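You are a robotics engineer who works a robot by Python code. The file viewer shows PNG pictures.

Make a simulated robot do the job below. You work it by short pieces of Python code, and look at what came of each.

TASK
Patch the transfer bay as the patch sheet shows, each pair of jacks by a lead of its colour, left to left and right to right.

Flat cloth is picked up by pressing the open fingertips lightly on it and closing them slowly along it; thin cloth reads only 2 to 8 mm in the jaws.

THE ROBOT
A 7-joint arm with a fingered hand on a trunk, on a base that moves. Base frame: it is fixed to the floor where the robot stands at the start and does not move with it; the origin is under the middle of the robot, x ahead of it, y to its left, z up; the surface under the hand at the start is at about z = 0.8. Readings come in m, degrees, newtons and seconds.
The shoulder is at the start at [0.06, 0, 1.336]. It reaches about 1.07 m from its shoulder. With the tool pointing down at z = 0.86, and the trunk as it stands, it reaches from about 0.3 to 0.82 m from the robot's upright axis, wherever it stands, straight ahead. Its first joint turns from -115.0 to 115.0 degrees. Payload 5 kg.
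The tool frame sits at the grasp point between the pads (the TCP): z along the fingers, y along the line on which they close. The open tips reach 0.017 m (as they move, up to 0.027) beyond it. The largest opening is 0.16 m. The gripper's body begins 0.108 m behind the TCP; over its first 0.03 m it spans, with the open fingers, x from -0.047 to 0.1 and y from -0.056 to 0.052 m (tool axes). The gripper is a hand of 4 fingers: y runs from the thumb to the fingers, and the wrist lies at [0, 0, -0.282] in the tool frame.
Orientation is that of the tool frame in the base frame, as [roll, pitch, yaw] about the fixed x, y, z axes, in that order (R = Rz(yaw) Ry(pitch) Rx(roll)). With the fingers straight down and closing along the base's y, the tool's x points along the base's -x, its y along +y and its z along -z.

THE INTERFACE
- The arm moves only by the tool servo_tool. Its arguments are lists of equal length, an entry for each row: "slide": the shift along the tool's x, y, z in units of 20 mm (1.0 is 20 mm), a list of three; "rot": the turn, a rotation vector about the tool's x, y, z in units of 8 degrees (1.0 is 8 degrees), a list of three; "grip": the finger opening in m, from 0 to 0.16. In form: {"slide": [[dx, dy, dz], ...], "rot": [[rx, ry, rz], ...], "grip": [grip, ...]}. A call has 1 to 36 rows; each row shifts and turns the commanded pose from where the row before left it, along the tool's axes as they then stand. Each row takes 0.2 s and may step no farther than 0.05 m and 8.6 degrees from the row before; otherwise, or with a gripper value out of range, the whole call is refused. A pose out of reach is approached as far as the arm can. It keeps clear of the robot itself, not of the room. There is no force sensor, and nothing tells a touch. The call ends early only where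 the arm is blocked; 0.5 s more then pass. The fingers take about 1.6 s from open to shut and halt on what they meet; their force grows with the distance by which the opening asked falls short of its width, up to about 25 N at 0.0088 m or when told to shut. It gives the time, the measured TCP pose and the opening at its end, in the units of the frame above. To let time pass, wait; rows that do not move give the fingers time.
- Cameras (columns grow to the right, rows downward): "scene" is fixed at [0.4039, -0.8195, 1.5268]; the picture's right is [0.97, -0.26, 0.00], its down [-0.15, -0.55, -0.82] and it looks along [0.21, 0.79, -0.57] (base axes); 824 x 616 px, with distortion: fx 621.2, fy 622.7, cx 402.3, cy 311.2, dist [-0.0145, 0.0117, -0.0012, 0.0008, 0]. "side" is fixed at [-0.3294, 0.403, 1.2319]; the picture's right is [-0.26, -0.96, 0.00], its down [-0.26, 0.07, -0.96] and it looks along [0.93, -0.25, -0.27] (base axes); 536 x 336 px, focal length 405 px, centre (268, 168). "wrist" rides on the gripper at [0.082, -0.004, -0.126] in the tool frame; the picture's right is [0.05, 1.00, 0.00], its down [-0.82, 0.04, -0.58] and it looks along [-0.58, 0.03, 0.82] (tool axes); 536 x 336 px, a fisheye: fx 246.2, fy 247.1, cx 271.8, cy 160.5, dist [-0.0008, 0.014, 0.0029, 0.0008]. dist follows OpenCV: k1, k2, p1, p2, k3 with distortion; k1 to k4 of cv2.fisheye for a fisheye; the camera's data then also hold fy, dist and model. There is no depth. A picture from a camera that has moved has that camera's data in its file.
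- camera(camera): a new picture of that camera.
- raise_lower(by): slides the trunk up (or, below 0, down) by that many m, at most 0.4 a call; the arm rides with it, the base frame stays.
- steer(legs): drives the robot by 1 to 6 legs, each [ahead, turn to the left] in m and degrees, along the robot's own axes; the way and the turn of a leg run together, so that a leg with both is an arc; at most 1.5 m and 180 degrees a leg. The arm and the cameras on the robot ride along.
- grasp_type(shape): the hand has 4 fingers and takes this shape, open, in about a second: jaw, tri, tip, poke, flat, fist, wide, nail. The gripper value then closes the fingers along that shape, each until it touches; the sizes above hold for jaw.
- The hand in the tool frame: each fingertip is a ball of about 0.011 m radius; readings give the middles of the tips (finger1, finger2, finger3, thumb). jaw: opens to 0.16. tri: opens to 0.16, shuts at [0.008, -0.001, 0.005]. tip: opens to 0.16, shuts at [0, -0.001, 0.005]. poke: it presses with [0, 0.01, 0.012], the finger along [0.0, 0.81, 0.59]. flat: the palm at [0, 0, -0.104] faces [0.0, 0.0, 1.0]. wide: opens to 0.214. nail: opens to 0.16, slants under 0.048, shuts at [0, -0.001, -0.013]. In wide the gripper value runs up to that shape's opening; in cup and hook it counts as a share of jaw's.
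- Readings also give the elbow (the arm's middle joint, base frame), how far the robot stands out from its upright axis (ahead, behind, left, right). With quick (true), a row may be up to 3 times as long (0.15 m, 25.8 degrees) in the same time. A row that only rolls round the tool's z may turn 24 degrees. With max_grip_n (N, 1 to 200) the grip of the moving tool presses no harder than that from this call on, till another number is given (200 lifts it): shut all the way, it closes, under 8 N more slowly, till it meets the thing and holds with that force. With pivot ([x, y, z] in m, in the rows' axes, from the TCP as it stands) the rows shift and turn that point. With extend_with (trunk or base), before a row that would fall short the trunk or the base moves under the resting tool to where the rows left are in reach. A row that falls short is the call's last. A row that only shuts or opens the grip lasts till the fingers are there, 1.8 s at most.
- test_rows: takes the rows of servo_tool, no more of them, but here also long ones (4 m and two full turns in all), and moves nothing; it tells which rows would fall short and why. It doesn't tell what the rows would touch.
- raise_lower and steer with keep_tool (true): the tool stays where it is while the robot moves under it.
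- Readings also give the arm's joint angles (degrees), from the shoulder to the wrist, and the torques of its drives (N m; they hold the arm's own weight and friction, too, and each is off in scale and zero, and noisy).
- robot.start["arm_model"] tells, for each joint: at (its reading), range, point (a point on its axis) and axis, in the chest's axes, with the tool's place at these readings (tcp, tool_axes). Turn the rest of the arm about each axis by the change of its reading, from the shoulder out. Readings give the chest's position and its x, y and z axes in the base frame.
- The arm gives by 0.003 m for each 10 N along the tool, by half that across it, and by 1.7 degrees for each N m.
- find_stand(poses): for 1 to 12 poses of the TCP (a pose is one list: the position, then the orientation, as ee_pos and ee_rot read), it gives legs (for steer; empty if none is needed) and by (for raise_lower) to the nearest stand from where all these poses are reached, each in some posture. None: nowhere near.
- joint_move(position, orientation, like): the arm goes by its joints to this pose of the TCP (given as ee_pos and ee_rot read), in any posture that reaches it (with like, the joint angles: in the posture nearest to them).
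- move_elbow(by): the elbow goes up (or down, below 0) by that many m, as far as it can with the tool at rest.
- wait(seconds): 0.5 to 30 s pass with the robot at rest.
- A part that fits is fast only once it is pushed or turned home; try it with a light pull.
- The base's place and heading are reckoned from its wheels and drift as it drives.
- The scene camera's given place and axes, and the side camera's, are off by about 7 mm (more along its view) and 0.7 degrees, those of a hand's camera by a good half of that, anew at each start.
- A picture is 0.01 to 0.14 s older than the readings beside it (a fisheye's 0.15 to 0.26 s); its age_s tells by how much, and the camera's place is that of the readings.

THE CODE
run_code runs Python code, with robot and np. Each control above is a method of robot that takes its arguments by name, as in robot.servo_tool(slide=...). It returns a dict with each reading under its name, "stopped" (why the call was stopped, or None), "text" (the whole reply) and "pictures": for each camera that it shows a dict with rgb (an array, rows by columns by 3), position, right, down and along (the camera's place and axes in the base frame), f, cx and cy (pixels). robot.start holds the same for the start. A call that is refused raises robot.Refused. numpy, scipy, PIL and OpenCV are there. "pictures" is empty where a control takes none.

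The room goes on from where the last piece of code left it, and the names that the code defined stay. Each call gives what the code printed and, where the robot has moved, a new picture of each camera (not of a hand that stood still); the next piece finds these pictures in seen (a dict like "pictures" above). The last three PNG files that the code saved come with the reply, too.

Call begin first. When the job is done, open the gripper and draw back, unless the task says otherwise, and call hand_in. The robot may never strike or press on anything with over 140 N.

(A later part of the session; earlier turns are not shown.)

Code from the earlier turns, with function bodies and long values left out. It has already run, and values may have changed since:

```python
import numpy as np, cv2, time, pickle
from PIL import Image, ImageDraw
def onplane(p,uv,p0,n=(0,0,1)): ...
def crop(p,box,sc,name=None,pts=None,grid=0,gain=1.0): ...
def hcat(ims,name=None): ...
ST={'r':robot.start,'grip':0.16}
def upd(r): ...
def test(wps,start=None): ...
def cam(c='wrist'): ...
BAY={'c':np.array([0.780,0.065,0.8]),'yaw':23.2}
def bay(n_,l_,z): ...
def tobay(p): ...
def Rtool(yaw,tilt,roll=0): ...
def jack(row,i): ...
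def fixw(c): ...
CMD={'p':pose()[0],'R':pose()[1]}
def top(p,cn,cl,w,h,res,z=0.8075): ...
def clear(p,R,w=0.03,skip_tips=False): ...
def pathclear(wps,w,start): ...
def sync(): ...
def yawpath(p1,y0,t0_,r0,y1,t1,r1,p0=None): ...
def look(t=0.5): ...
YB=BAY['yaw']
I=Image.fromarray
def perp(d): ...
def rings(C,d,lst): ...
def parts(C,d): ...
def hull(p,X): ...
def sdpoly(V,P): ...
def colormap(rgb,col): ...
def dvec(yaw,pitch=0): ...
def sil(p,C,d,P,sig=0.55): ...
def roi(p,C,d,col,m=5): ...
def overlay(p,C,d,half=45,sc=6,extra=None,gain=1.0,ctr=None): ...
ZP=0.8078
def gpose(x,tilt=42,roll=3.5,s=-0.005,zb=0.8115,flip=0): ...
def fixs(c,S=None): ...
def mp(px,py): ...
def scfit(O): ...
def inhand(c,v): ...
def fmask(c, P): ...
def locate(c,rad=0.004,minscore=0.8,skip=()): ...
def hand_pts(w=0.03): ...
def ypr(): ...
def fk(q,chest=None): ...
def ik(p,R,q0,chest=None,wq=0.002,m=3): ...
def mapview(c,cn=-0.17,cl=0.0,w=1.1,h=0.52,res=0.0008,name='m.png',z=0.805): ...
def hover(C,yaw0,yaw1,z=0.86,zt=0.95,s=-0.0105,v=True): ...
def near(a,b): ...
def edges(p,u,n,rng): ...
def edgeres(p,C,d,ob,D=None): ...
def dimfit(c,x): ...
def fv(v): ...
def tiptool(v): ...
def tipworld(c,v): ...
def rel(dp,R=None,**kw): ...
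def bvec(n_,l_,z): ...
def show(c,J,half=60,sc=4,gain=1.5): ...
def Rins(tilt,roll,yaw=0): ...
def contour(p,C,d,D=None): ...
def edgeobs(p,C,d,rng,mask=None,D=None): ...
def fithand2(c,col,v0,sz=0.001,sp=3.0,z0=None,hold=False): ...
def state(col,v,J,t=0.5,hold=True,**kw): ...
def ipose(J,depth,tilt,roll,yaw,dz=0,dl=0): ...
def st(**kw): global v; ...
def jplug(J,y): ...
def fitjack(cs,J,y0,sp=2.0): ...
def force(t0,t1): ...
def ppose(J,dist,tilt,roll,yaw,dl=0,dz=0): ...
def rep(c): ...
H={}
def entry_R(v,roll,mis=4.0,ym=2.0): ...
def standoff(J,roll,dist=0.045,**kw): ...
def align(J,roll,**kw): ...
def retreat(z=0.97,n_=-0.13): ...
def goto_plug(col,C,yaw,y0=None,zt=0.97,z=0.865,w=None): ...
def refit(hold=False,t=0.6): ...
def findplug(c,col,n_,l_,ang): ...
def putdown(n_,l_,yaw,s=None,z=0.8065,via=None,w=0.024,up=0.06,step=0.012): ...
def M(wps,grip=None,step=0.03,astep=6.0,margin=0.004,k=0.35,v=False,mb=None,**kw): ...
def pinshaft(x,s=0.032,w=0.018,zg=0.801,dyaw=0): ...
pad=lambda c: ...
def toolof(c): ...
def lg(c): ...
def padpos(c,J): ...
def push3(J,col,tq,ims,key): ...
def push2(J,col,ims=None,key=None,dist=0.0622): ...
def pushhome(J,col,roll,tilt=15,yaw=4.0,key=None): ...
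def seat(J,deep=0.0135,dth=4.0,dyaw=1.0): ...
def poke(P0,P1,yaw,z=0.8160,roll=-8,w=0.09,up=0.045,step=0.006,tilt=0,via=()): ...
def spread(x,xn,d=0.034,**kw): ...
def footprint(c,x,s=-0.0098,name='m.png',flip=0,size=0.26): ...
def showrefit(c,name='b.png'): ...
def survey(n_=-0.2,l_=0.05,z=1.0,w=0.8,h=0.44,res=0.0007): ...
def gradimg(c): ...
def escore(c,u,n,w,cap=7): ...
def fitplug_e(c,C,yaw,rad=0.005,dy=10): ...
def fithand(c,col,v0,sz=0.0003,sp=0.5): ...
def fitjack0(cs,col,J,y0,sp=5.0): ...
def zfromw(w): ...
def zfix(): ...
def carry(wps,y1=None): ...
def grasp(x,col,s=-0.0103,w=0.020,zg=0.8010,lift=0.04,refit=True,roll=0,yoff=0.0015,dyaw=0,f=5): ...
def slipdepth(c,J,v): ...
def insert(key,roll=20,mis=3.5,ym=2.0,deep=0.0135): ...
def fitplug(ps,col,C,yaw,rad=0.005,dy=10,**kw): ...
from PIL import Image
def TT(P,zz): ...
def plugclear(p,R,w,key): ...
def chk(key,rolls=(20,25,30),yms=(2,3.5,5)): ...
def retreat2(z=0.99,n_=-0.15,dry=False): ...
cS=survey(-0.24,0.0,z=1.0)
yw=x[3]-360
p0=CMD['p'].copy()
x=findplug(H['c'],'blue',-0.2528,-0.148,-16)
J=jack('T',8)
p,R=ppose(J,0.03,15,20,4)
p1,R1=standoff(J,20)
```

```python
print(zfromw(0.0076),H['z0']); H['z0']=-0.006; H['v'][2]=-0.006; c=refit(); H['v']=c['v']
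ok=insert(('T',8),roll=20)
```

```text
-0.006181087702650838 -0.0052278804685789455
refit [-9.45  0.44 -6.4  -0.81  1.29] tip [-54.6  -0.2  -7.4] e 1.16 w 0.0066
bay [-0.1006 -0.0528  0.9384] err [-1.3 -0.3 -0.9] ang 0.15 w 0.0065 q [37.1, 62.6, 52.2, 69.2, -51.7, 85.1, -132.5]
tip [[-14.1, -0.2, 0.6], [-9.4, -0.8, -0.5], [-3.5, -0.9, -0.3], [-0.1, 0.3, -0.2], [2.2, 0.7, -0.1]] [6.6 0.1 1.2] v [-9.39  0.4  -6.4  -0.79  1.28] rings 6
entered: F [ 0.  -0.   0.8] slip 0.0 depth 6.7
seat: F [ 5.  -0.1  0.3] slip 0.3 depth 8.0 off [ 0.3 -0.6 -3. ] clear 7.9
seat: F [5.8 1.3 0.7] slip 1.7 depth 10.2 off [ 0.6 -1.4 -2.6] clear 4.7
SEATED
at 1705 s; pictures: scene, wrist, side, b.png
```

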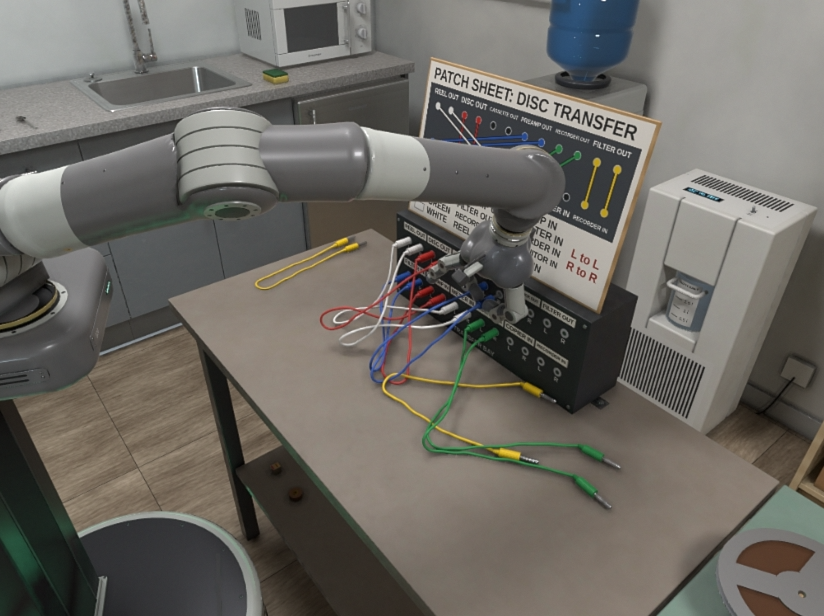

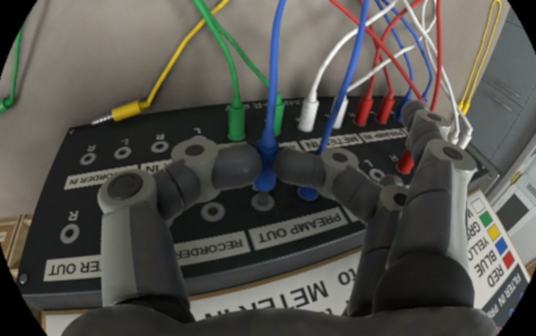

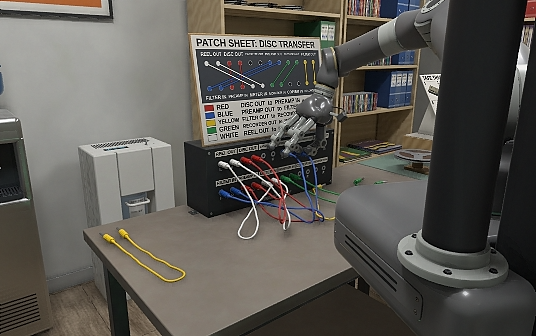

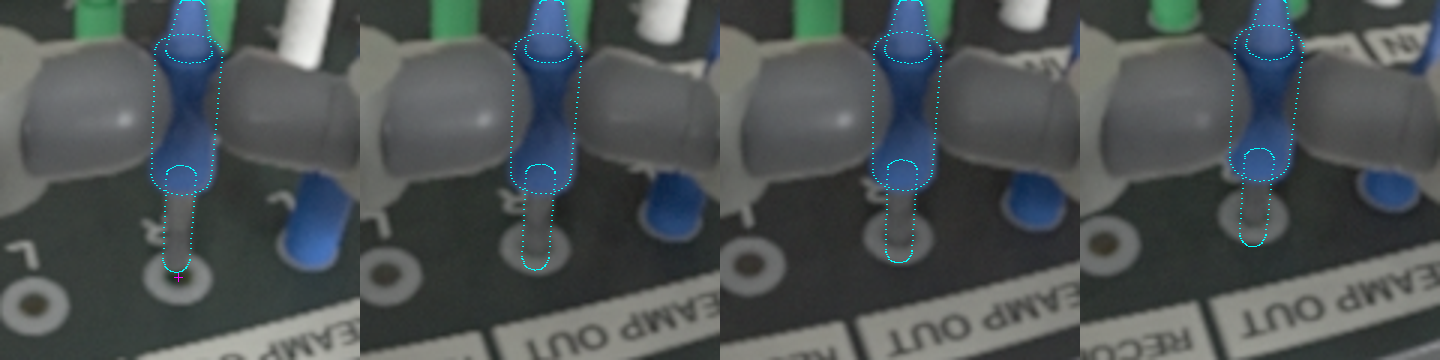

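```python
ok=pushhome(jack('T',8),'blue',20,key=('T',8)); print(ok)
if ok:
    retreat(z=1.02); cS=survey(-0.22,-0.16,z=1.04); mapview(cS,-0.17,-0.16,0.6,0.38,0.0005)
```

```text
released: depth 9.2 yaw -0.0 e 0.28
start: pad [-55.2  -0.5   1.1] F [2.4 0.2 0.1] w 0.0005
push (pad,F,w) [(-51.0, 11.1, 0.0004), (-41.0, 8.1, 0.0004), (-40.0, 17.0, 0.0006), (-39.6, 22.9, 0.0009)] lat [-1.5  0.3]
final depth 30.1 e 0.30
True
at 1734 s; pictures: scene, wrist, side, c.png, m.png
```

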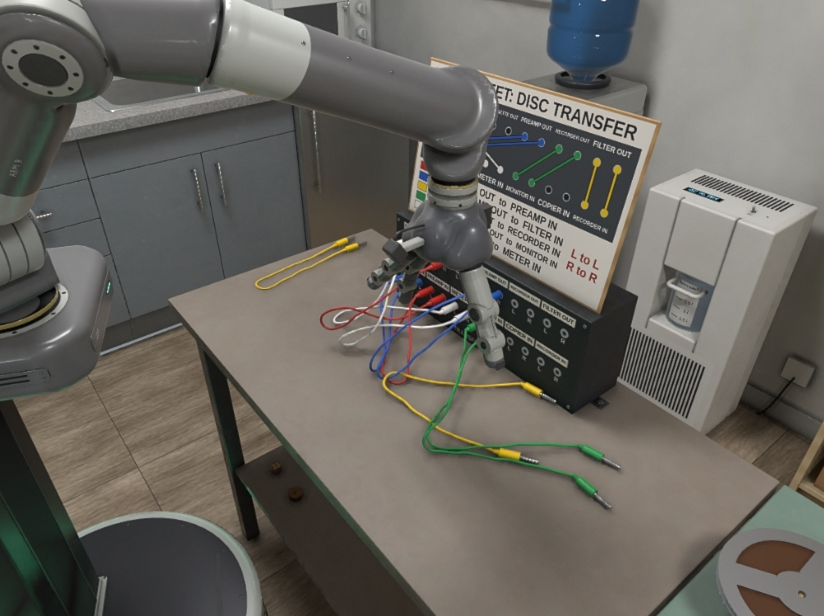

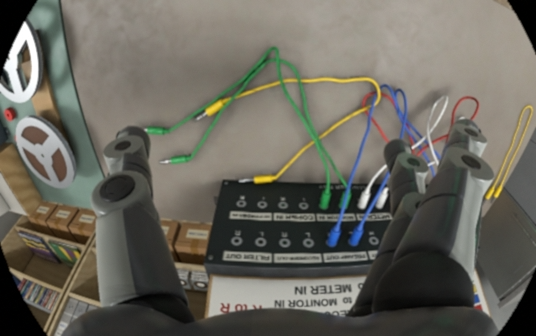

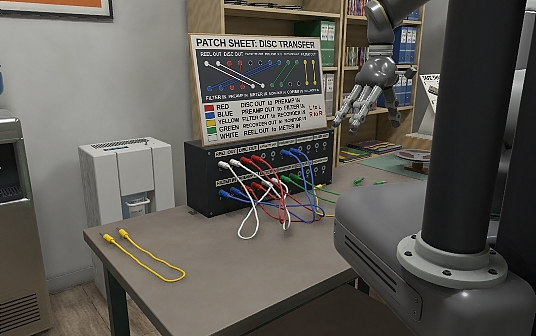

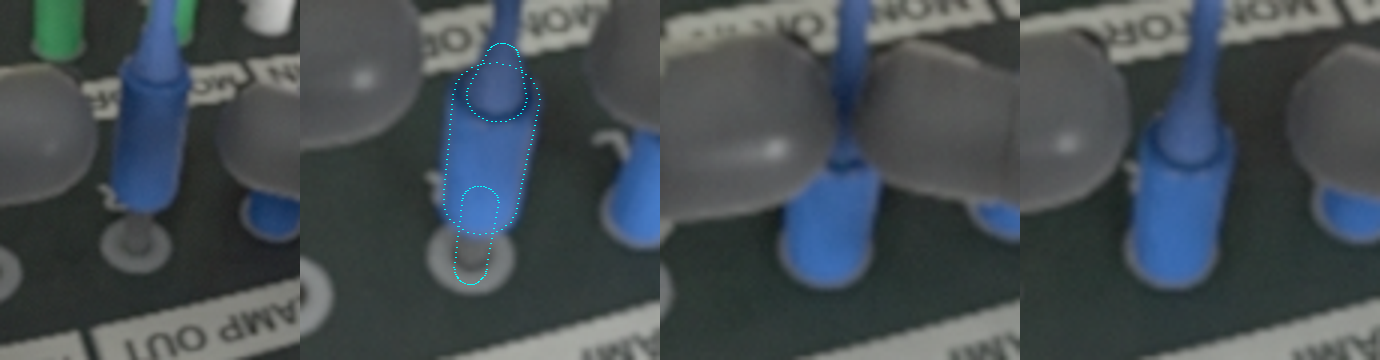

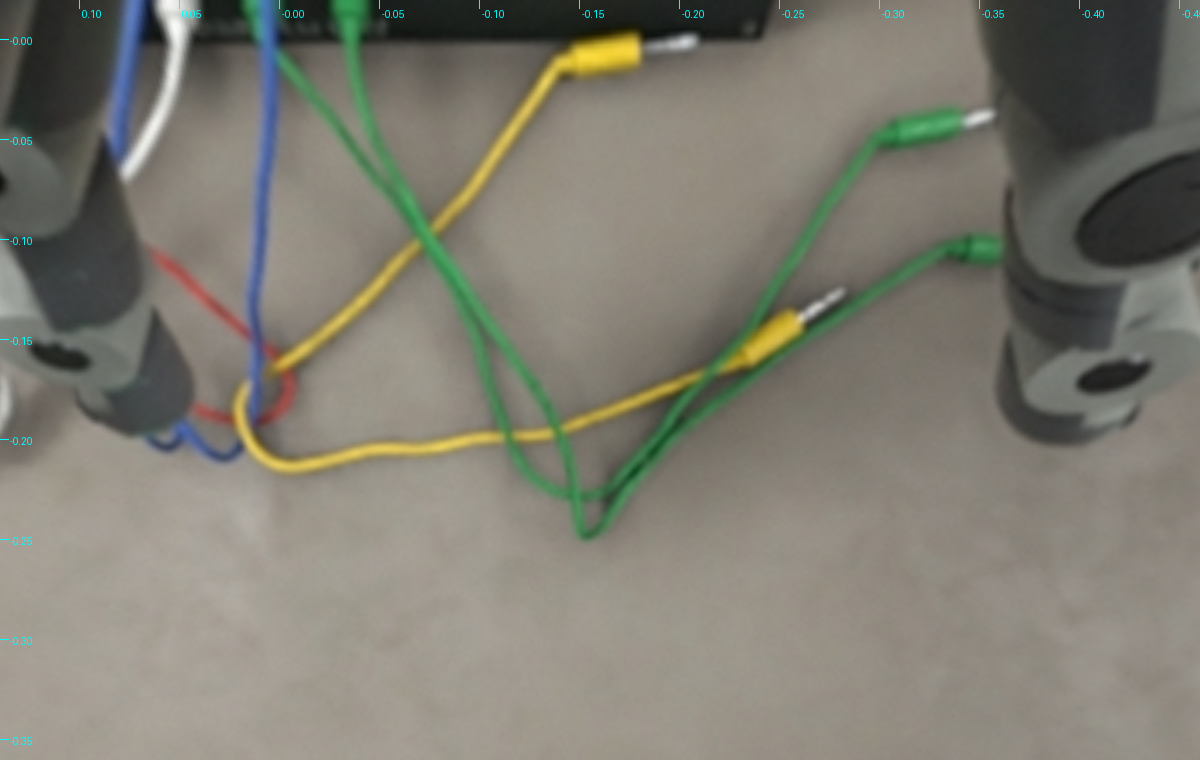

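```python
M([(bay(-0.26,0.0,1.04),None),(bay(-0.24,0.36,1.0),None)],grip=0.09,max_grip_n=200)
x=goto_plug('yellow',bay(0.035,0.465,ZP),YB+3,w=0.09,z=0.875,zt=0.95); footprint(H['c'],x)
```

```text
bay [0.0264 0.4648 0.8767] err [1.6 1.1 1.7] ang 0.15 w 0.0888 q [-26.7, 72.6, 41.4, 45.2, -66.6, 86.7, -85.2]
yellow at [0.035  0.4577 0.8078] yaw 23.2 e 0.16
at 1742 s; pictures: scene, wrist, side, m.png
```

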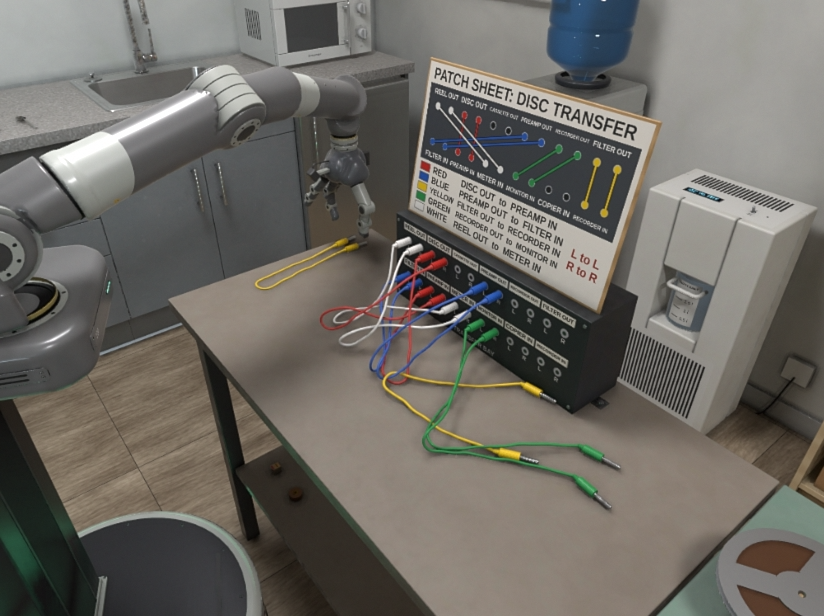

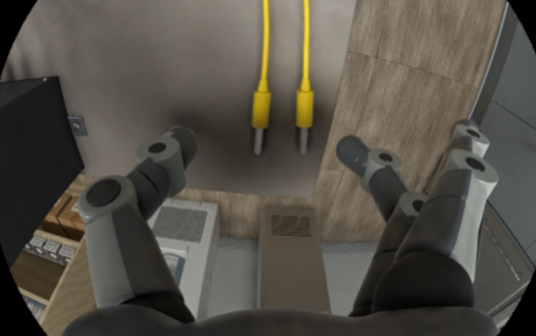

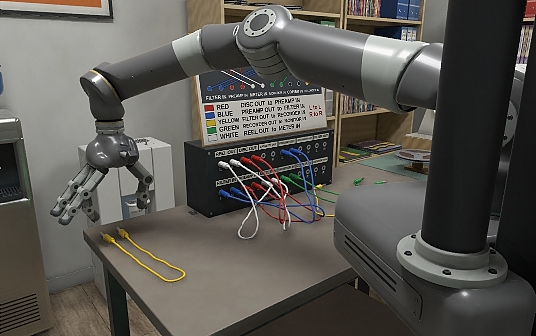

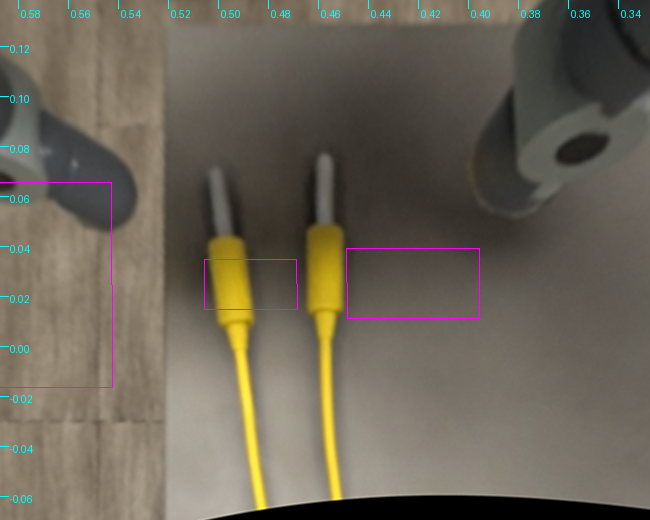

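```python
poke(bay(0.068,0.478,0),bay(0.023,0.418,0),YB,z=0.8155,roll=-2,via=[bay(0.052,0.468,0),bay(0.026,0.459,0)],step=0.004)
M([(bay(0.02,0.41,0.875),Rtool(YB,0))]); c=look(); mapview(c,0.02,0.44,0.26,0.2,0.0004)
```

```text
poke z err -0.9 0.6
at 1753 s; pictures: scene, wrist, side, m.png
```

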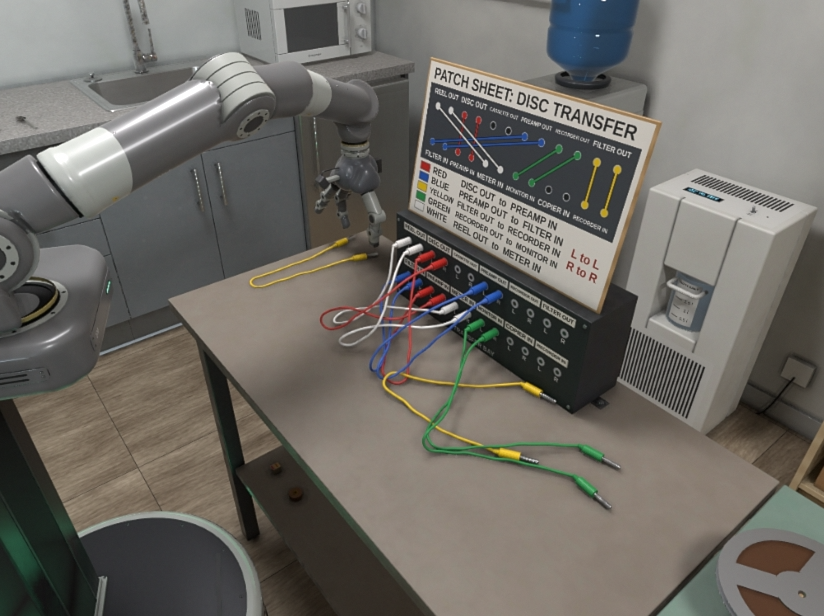

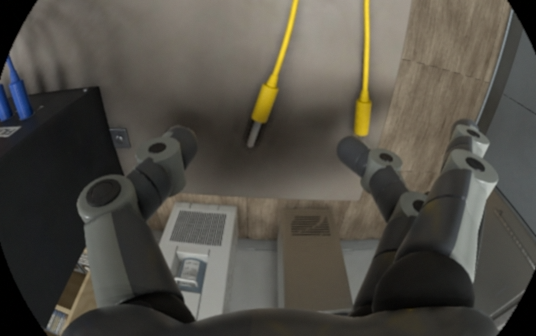

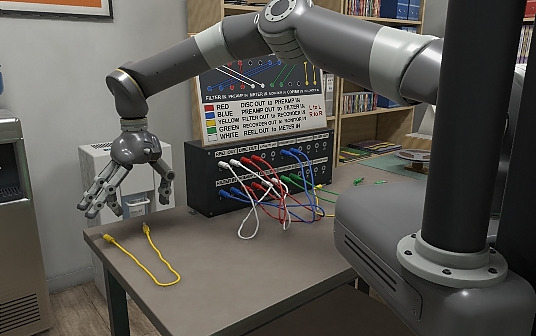

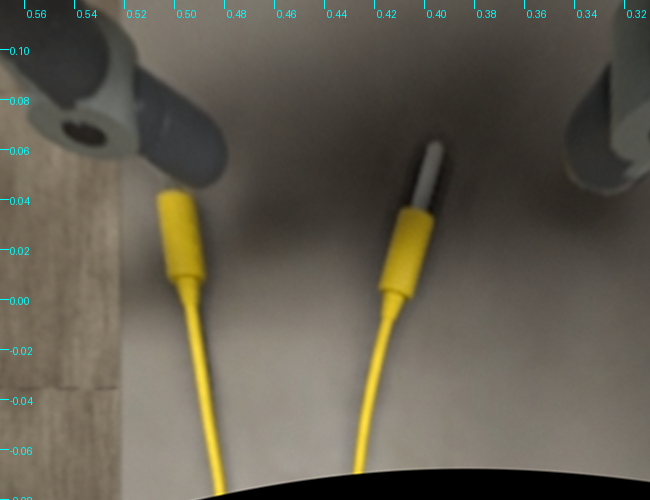

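```python
x=goto_plug('yellow',bay(0.0255,0.497,ZP),YB+8,w=0.09,z=0.865,zt=0.875); footprint(H['c'],x)
R=Rtool(x[3],0); p=x[:3]-dvec(x[3])*0.0103; p[2]=0.80; print(test([(p,R)],(CMD['p'],CMD['R']))['text'][:30], ik(p,R,ST['r']['joint angles']))
```

```text
bay [0.0157 0.4941 0.8667] err [ 1.1 -1.1  1.7] ang 0.14 w 0.0892 q [-29.4, 73.1, 40.8, 45.0, -66.0, 85.6, -87.2]
yellow at [0.0227 0.4946 0.8078] yaw 30.8 e 0.01
every row is in reach
fingerti (array([-29.2,  78.4,  40.9,  45.3, -66.6,  79.6, -84. ]), 0.0)
at 1755 s; pictures: scene, wrist, side, m.png
```

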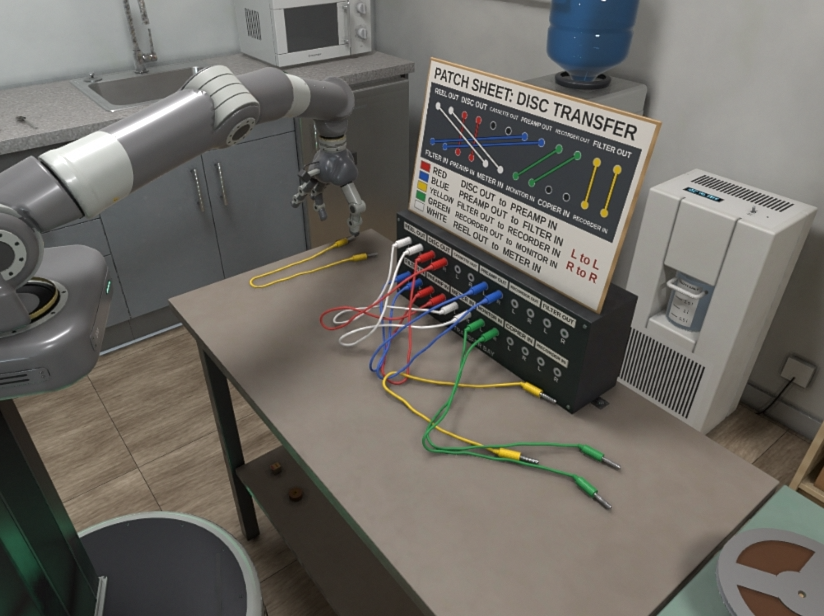

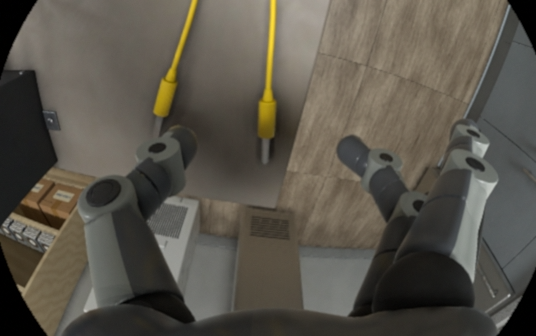

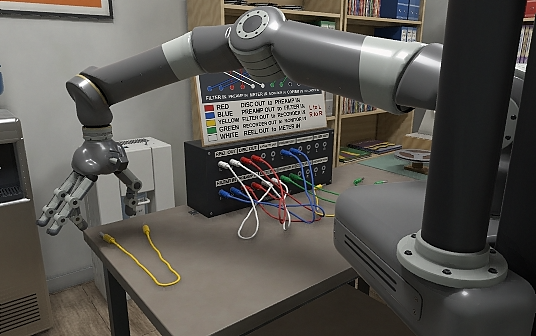

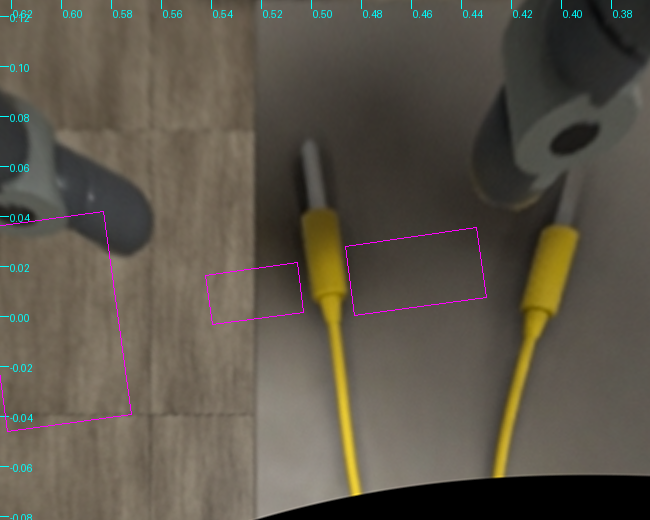

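```python
ok=grasp(x,'yellow')
if ok: ok=carry([(-0.03,0.45,0.92,25),(-0.09,0.41,1.06,15),(-0.14,0.38,1.20,0)])
```

```text
refit [-0.2  0.3] -0.1 0.01
z down 0.8020 shut 0.8019  w 0.0076 0.0072 z0 -6.4 q [-29.3, 74.3, 40.3, 46.2, -65.4, 82.9, -85.7]
in hand [-9.04 -1.1  -6.23 -0.38  0.11] tip [-54.2  -1.4  -6.3] 0.8
bay [-0.142   0.3803  1.1993] err [-1.9 -0.5 -0.7] ang 0.10 w 0.005 q [-4.8, 26.9, 49.9, 78.3, -51.8, 101.4, -67.9]
refit [-8.94 -0.74 -6.16 -0.16 -0.13] tip [-54.1  -0.9  -6.1] e 0.92 w 0.0050
tip moved 0.6 mm
at 1775 s; pictures: scene, wrist, side, a.png, d.png
```

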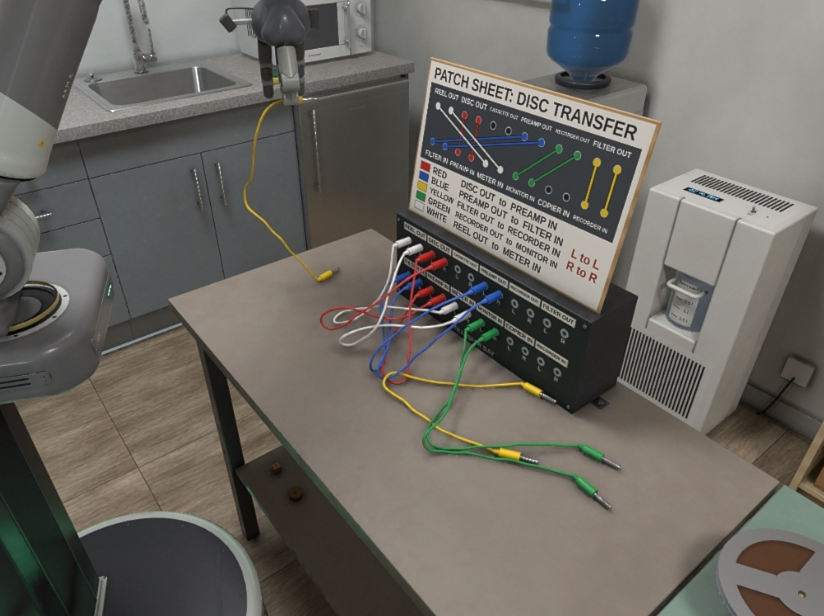

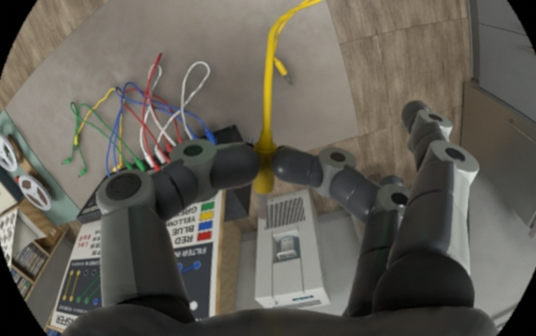

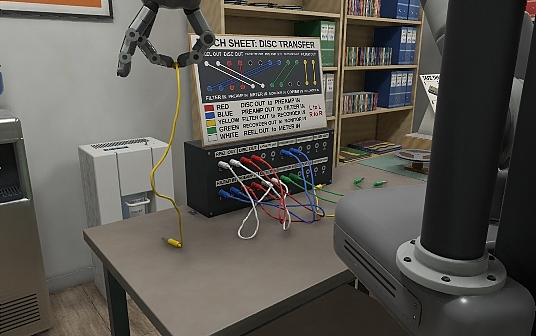

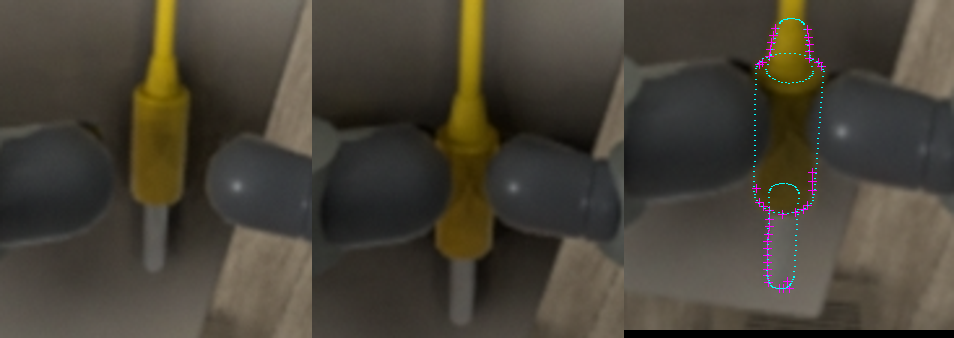

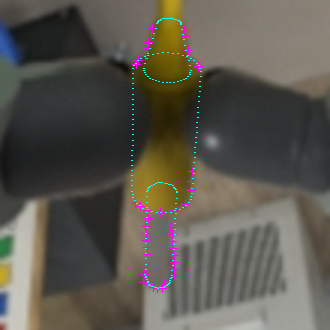

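```python
M([(bay(-0.17,0.38,1.21),None)],step=0.008)
r=upd(robot.raise_lower(by=0.2)); print(r['stopped'],r['ee_pos'],r['chest position']); sync()
p0=CMD['p'].copy()
W=yawpath(bay(-0.30,0.25,1.43),0,0,0,-50,0,0,p0=p0)+yawpath(bay(-0.33,-0.08,1.43),-50,0,0,-120,0,0,p0=bay(-0.30,0.25,1.43))
print(test(W,(CMD['p'],CMD['R']))['text'][:30]); M(W,step=0.012,astep=3,v=True); H['yaw']=-120
cf1=look(1.0); I(cf1['rgb']).resize((1072,672),Image.BICUBIC).save('w.png')
```

```text
None [0.4744, 0.3446, 1.4115] [0.0008, 0.0007, 1.3503]
every row is in reach
fingerti
bay [-0.3317 -0.0788  1.4305] err [-2.   0.4  0.5] ang 0.22 w 0.0048 q [36.9, 5.0, 20.8, 94.1, -31.6, 97.4, -15.7]
at 1792 s; pictures: scene, wrist, side, w.png
```

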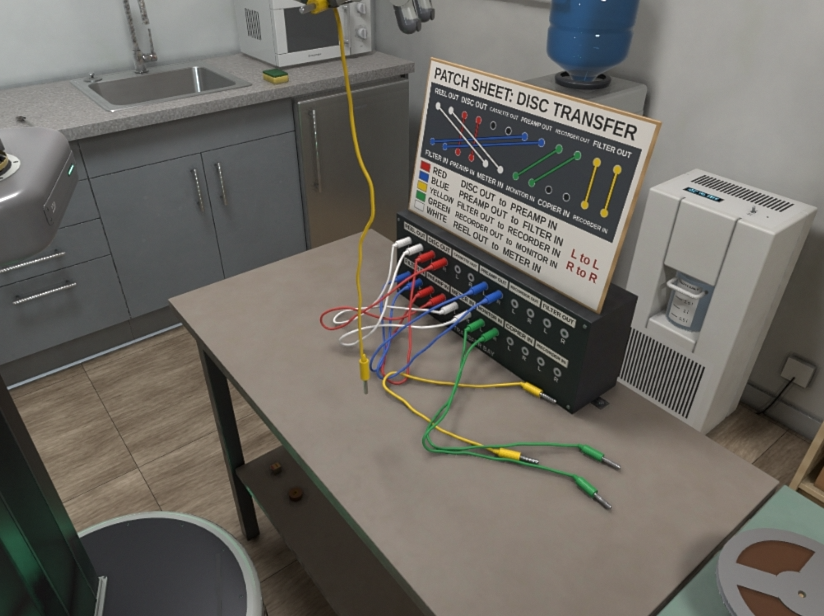

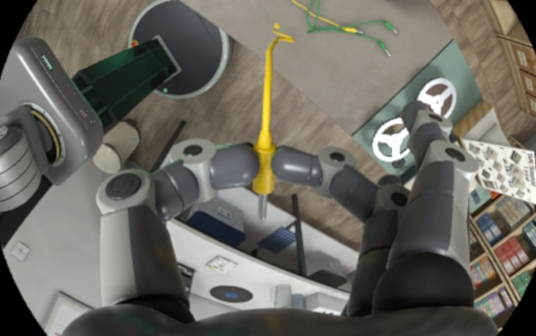

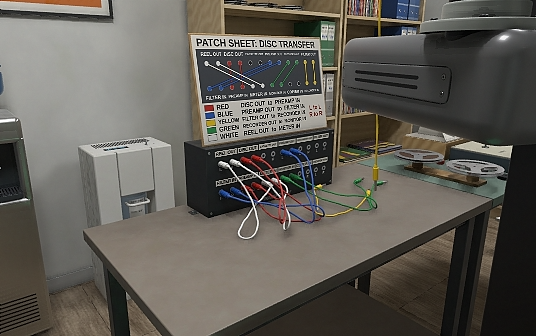

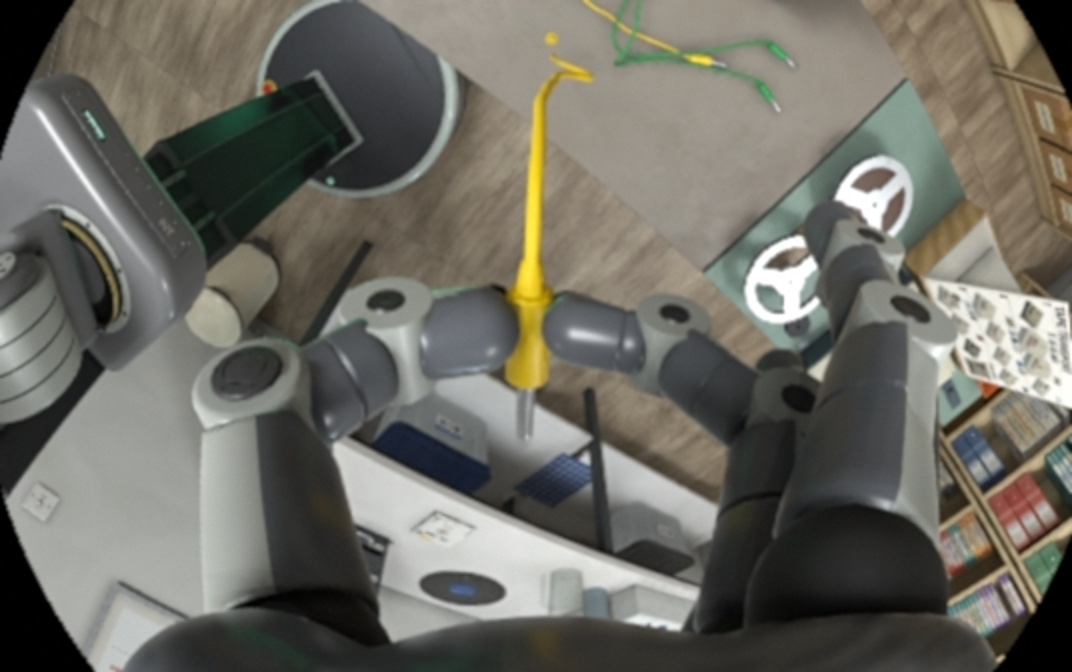

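```python
def floormap(c,z,name='m.png'):
    im=mapview(c,-0.85,-0.15,1.8,1.6,0.002,None,z=z); d=ImageDraw.Draw(im); b=tobay(np.zeros(3))
    def px(n_,l_): return ((im.width-1)/2-(l_+0.15)/0.002,(im.height-1)/2-(n_+0.85)/0.002)
    x_,y_=px(b[0],b[1]); r=0.302/0.002; d.ellipse([x_-r,y_-r,x_+r,y_+r],outline='magenta'); d.line([px(-0.4,0.52),px(-0.4,-0.52)],fill='yellow')
    if name: im.save(name)
    return im
floormap(cf1,0.0)
for nm,uv in {'deskleg':(184,122),'bin':(132,126),'bin2':(138,135),'leg2':(294,195),'base_r':(231,40),'base_b':(180,98),'base_l':(130,35)}.items():
    print(nm,np.round(tobay(onplane(cf1,uv,[0,0,0.0]))[0],3),np.round(tobay(onplane(cf1,uv,[0,0,0.3]))[0],3))
print(tobay(np.zeros(3)))
```

```text
deskleg [-1.252 -0.032  0.   ] [-1.062 -0.031  0.3  ]
bin [-1.554  0.31   0.   ] [-1.306  0.245  0.3  ]
bin2 [-1.597  0.232 -0.   ] [-1.34   0.182  0.3  ]
leg2 [-1.26  -1.128  0.   ] [-1.069 -0.917  0.3  ]
base_r [-0.571  0.032  0.   ] [-0.512  0.02   0.3  ]
base_b [-1.107  0.088  0.   ] [-0.945  0.065  0.3  ]
base_l [-0.928  0.636  0.   ] [-0.801  0.508  0.3  ]
[-0.7399  0.2478  0.    ]
at 1792 s; pictures: m.png
```

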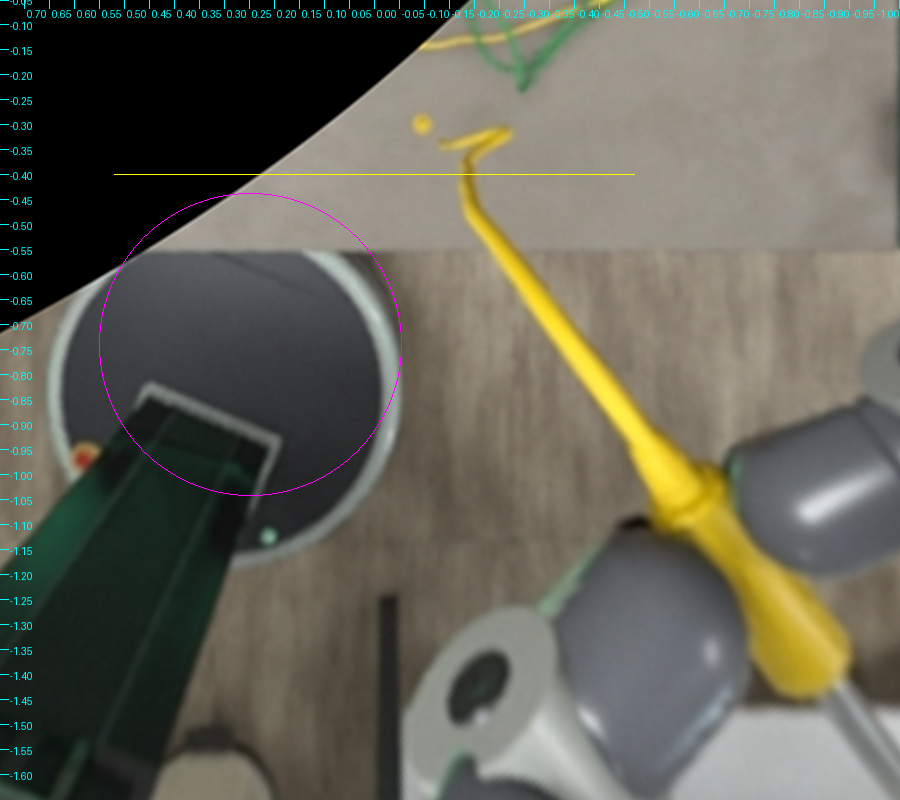

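```python
p0=CMD['p'].copy(); M(yawpath(bay(-0.27,-0.15,1.43),-120,0,0,-70,0,0,p0=p0),step=0.01,astep=3,v=True); H['yaw']=-70
h=ST['r']['robot x, y, heading'][2]; t=(YB-90)-h
r=upd(robot.steer(legs=[[-0.025,0],[0,t]],keep_tool=True)); print(r['stopped'],r['robot x, y, heading'],tobay(r['ee_pos']),r['joint angles'],r['stands out'])
```

```text
bay [-0.2687 -0.1517  1.4298] err [ 1.8 -1.1 -0.2] ang 0.20 w 0.0048 q [39.4, 20.8, 28.1, 75.7, -42.1, 103.4, -64.4]
None [-0.0251, 0.0032, -64.9] [-0.2511 -0.1283  1.4288] [-28.1, 32.9, 47.0, 63.9, -60.4, 112.6, -55.1] [0.47, 0.302, 0.604, 0.345]
at 1812 s; pictures: scene, wrist, side
```

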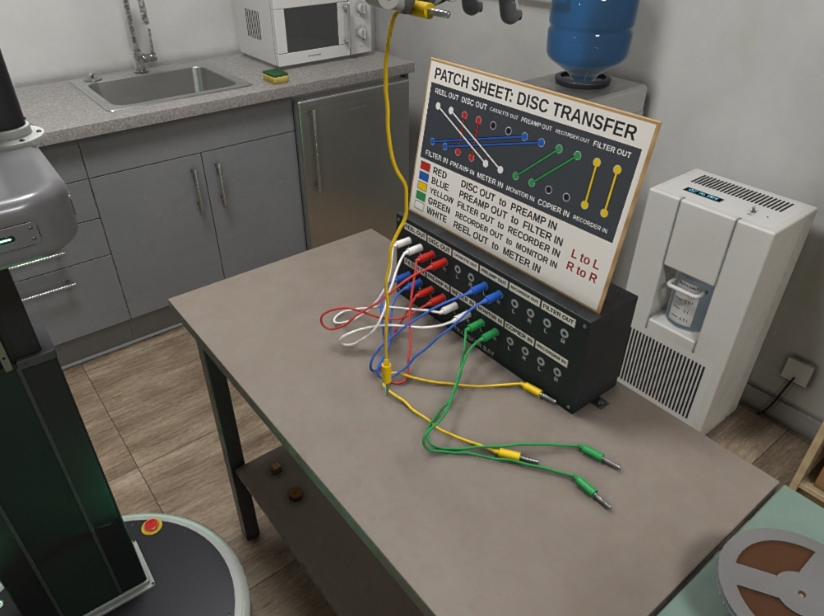

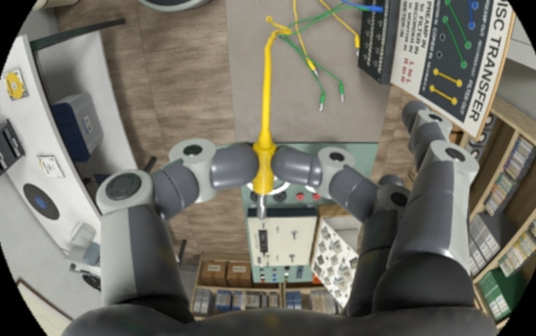

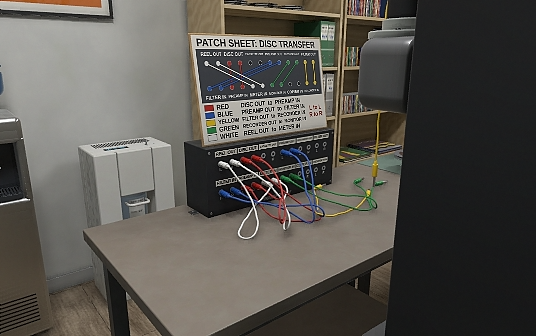

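```python
sync(); c=look(); 
im=mapview(c,-0.25,-0.2,0.8,0.6,0.001,z=0.801)
print(tobay(np.array([ST['r']['robot x, y, heading'][0],ST['r']['robot x, y, heading'][1],0])))
```

```text
[-0.7618  0.2605  0.    ]
at 1812 s; pictures: scene, wrist, side, m.png
```

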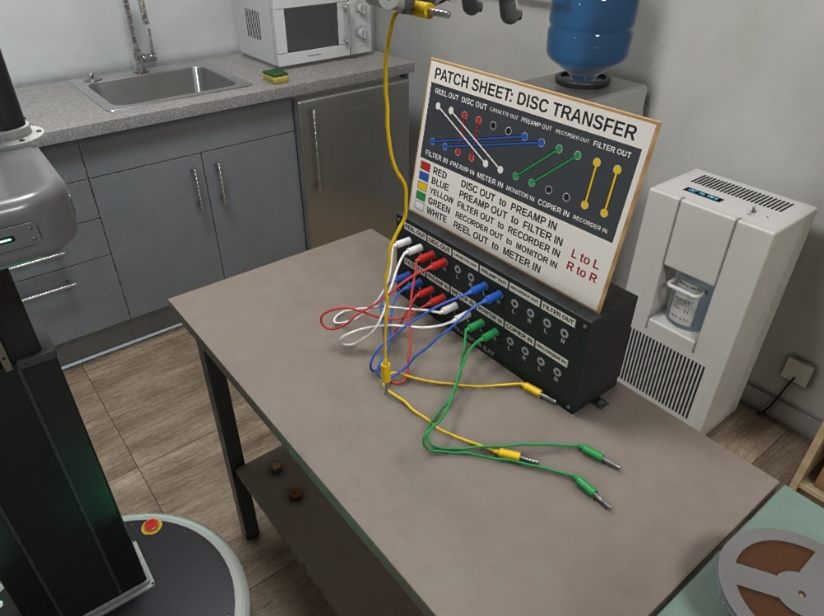

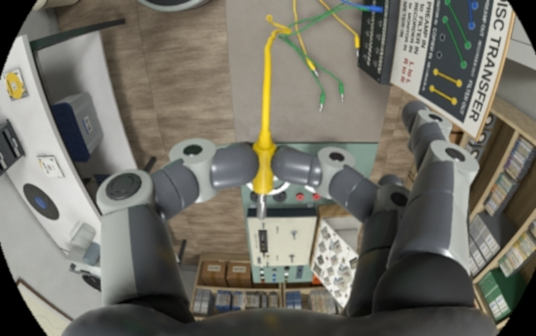

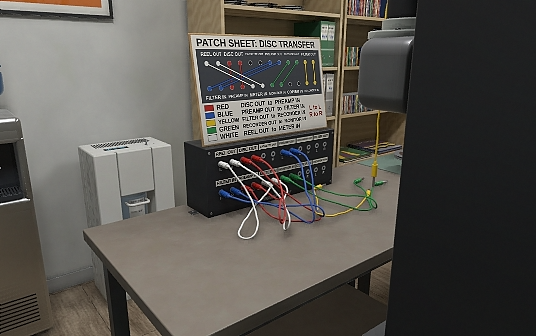

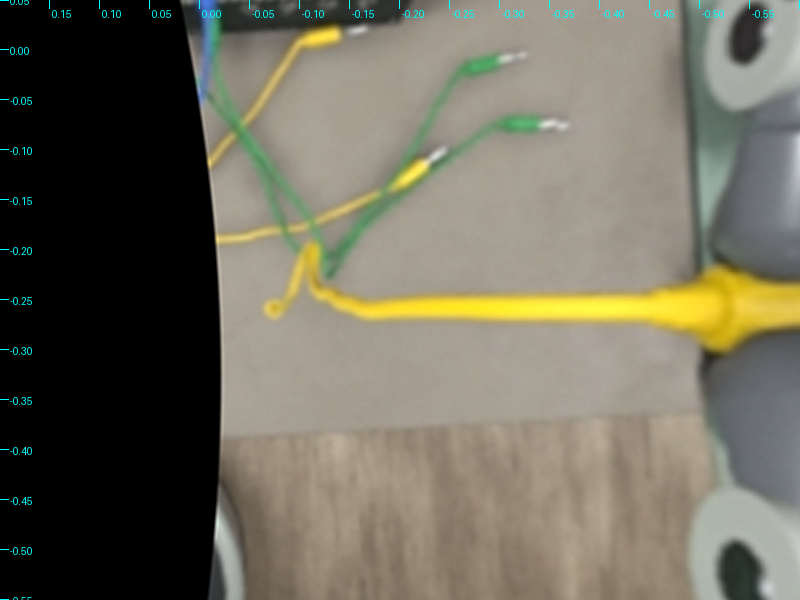

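```python
r=upd(robot.steer(legs=[[0.255,0]],keep_tool=True)); print(r['stopped'],r['robot x, y, heading'],tobay(r['ee_pos']),r['joint angles'])
if not r['stopped']:
    r=upd(robot.steer(legs=[[0,67.0]],keep_tool=True)); print(r['stopped'],r['robot x, y, heading'],tobay(r['ee_pos']),r['joint angles'],r['stands out'])
sync(); c=look(); im=mapview(c,-0.25,-0.2,0.8,0.6,0.001,z=0.801)
print(tobay(np.array([ST['r']['robot x, y, heading'][0],ST['r']['robot x, y, heading'][1],0])))
```

```text
None [0.0784, -0.2259, -64.3] [-0.253  -0.1199  1.4303] [-33.6, 16.7, 57.5, 87.3, -45.4, 101.1, -27.2]
None [0.0826, -0.2238, 0.5] [-0.258  -0.1392  1.4288] [13.5, 3.9, 21.6, 95.6, -31.2, 97.2, -41.7] [0.629, 0.302, 0.345, 0.345]
[-0.751   0.0095  0.    ]
at 1828 s; pictures: scene, wrist, side, m.png
```

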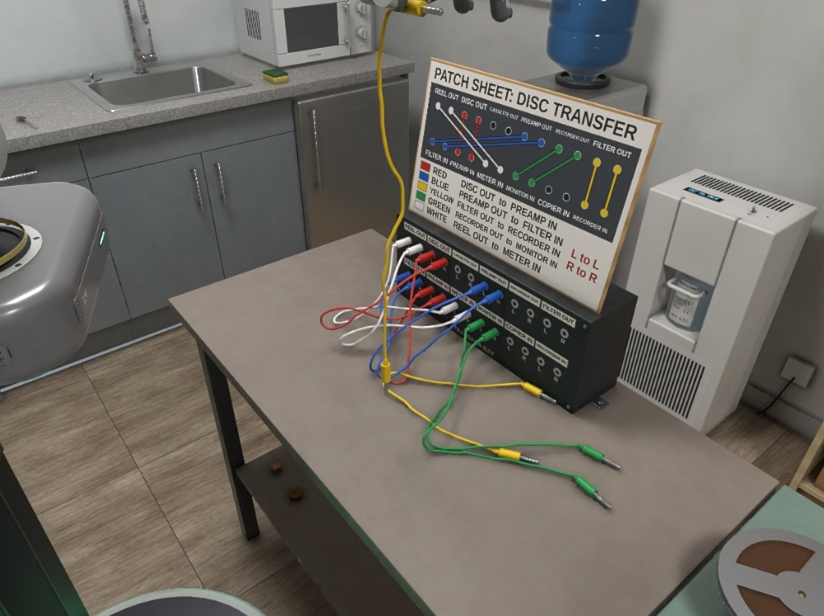

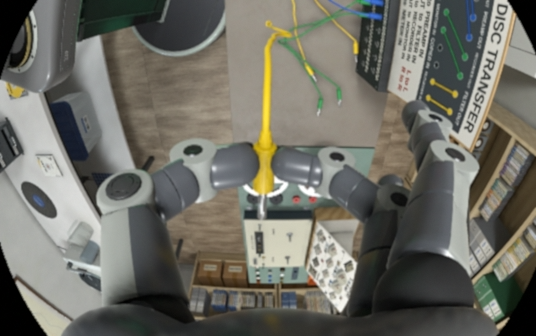

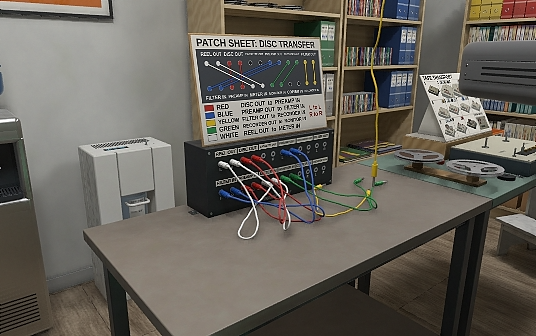

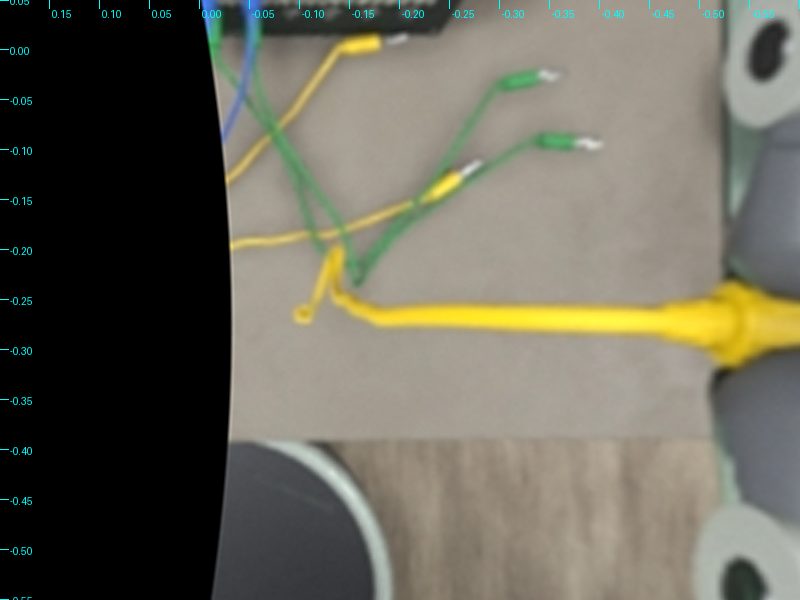

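```python
import copy
BAY0=copy.deepcopy(BAY); BAY['c']=BAY['c']+bvec(0.013,0,0); print(BAY['c'],tobay(CMD['p']))
def withbay0(f,*a,**k):
    B1=dict(BAY); BAY.update(BAY0)
    try: return f(*a,**k)
    finally: BAY.update(B1)
def smap(): return withbay0(mapview,fixs(cam('scene')))
W=[(bay(-0.24,-0.30,1.41),Rtool(-50,8)),(bay(-0.205,-0.47,1.39),Rtool(-35,18))]
print(test(W,(CMD['p'],CMD['R']))['text'][:30]); M(W,step=0.009,astep=2,v=True); upd(robot.wait(seconds=3))
c1=fixs(cam('scene')); c2=cam('side'); hcat([crop(c1,(480,380,680,580),3),crop(c2,(380,110,480,230),5)],'s.png')
```

```text
[0.7899 0.0652 0.8   ] [-0.271  -0.1392  1.4288]
every row is in reach
fingerti
bay [-0.2051 -0.4718  1.3902] err [ 0.6 -1.7  0.2] ang 0.25 w 0.0042 q [27.2, 26.3, 15.0, 73.6, -35.9, 76.1, -86.1]
at 1841 s; pictures: scene, wrist, side, s.png
```

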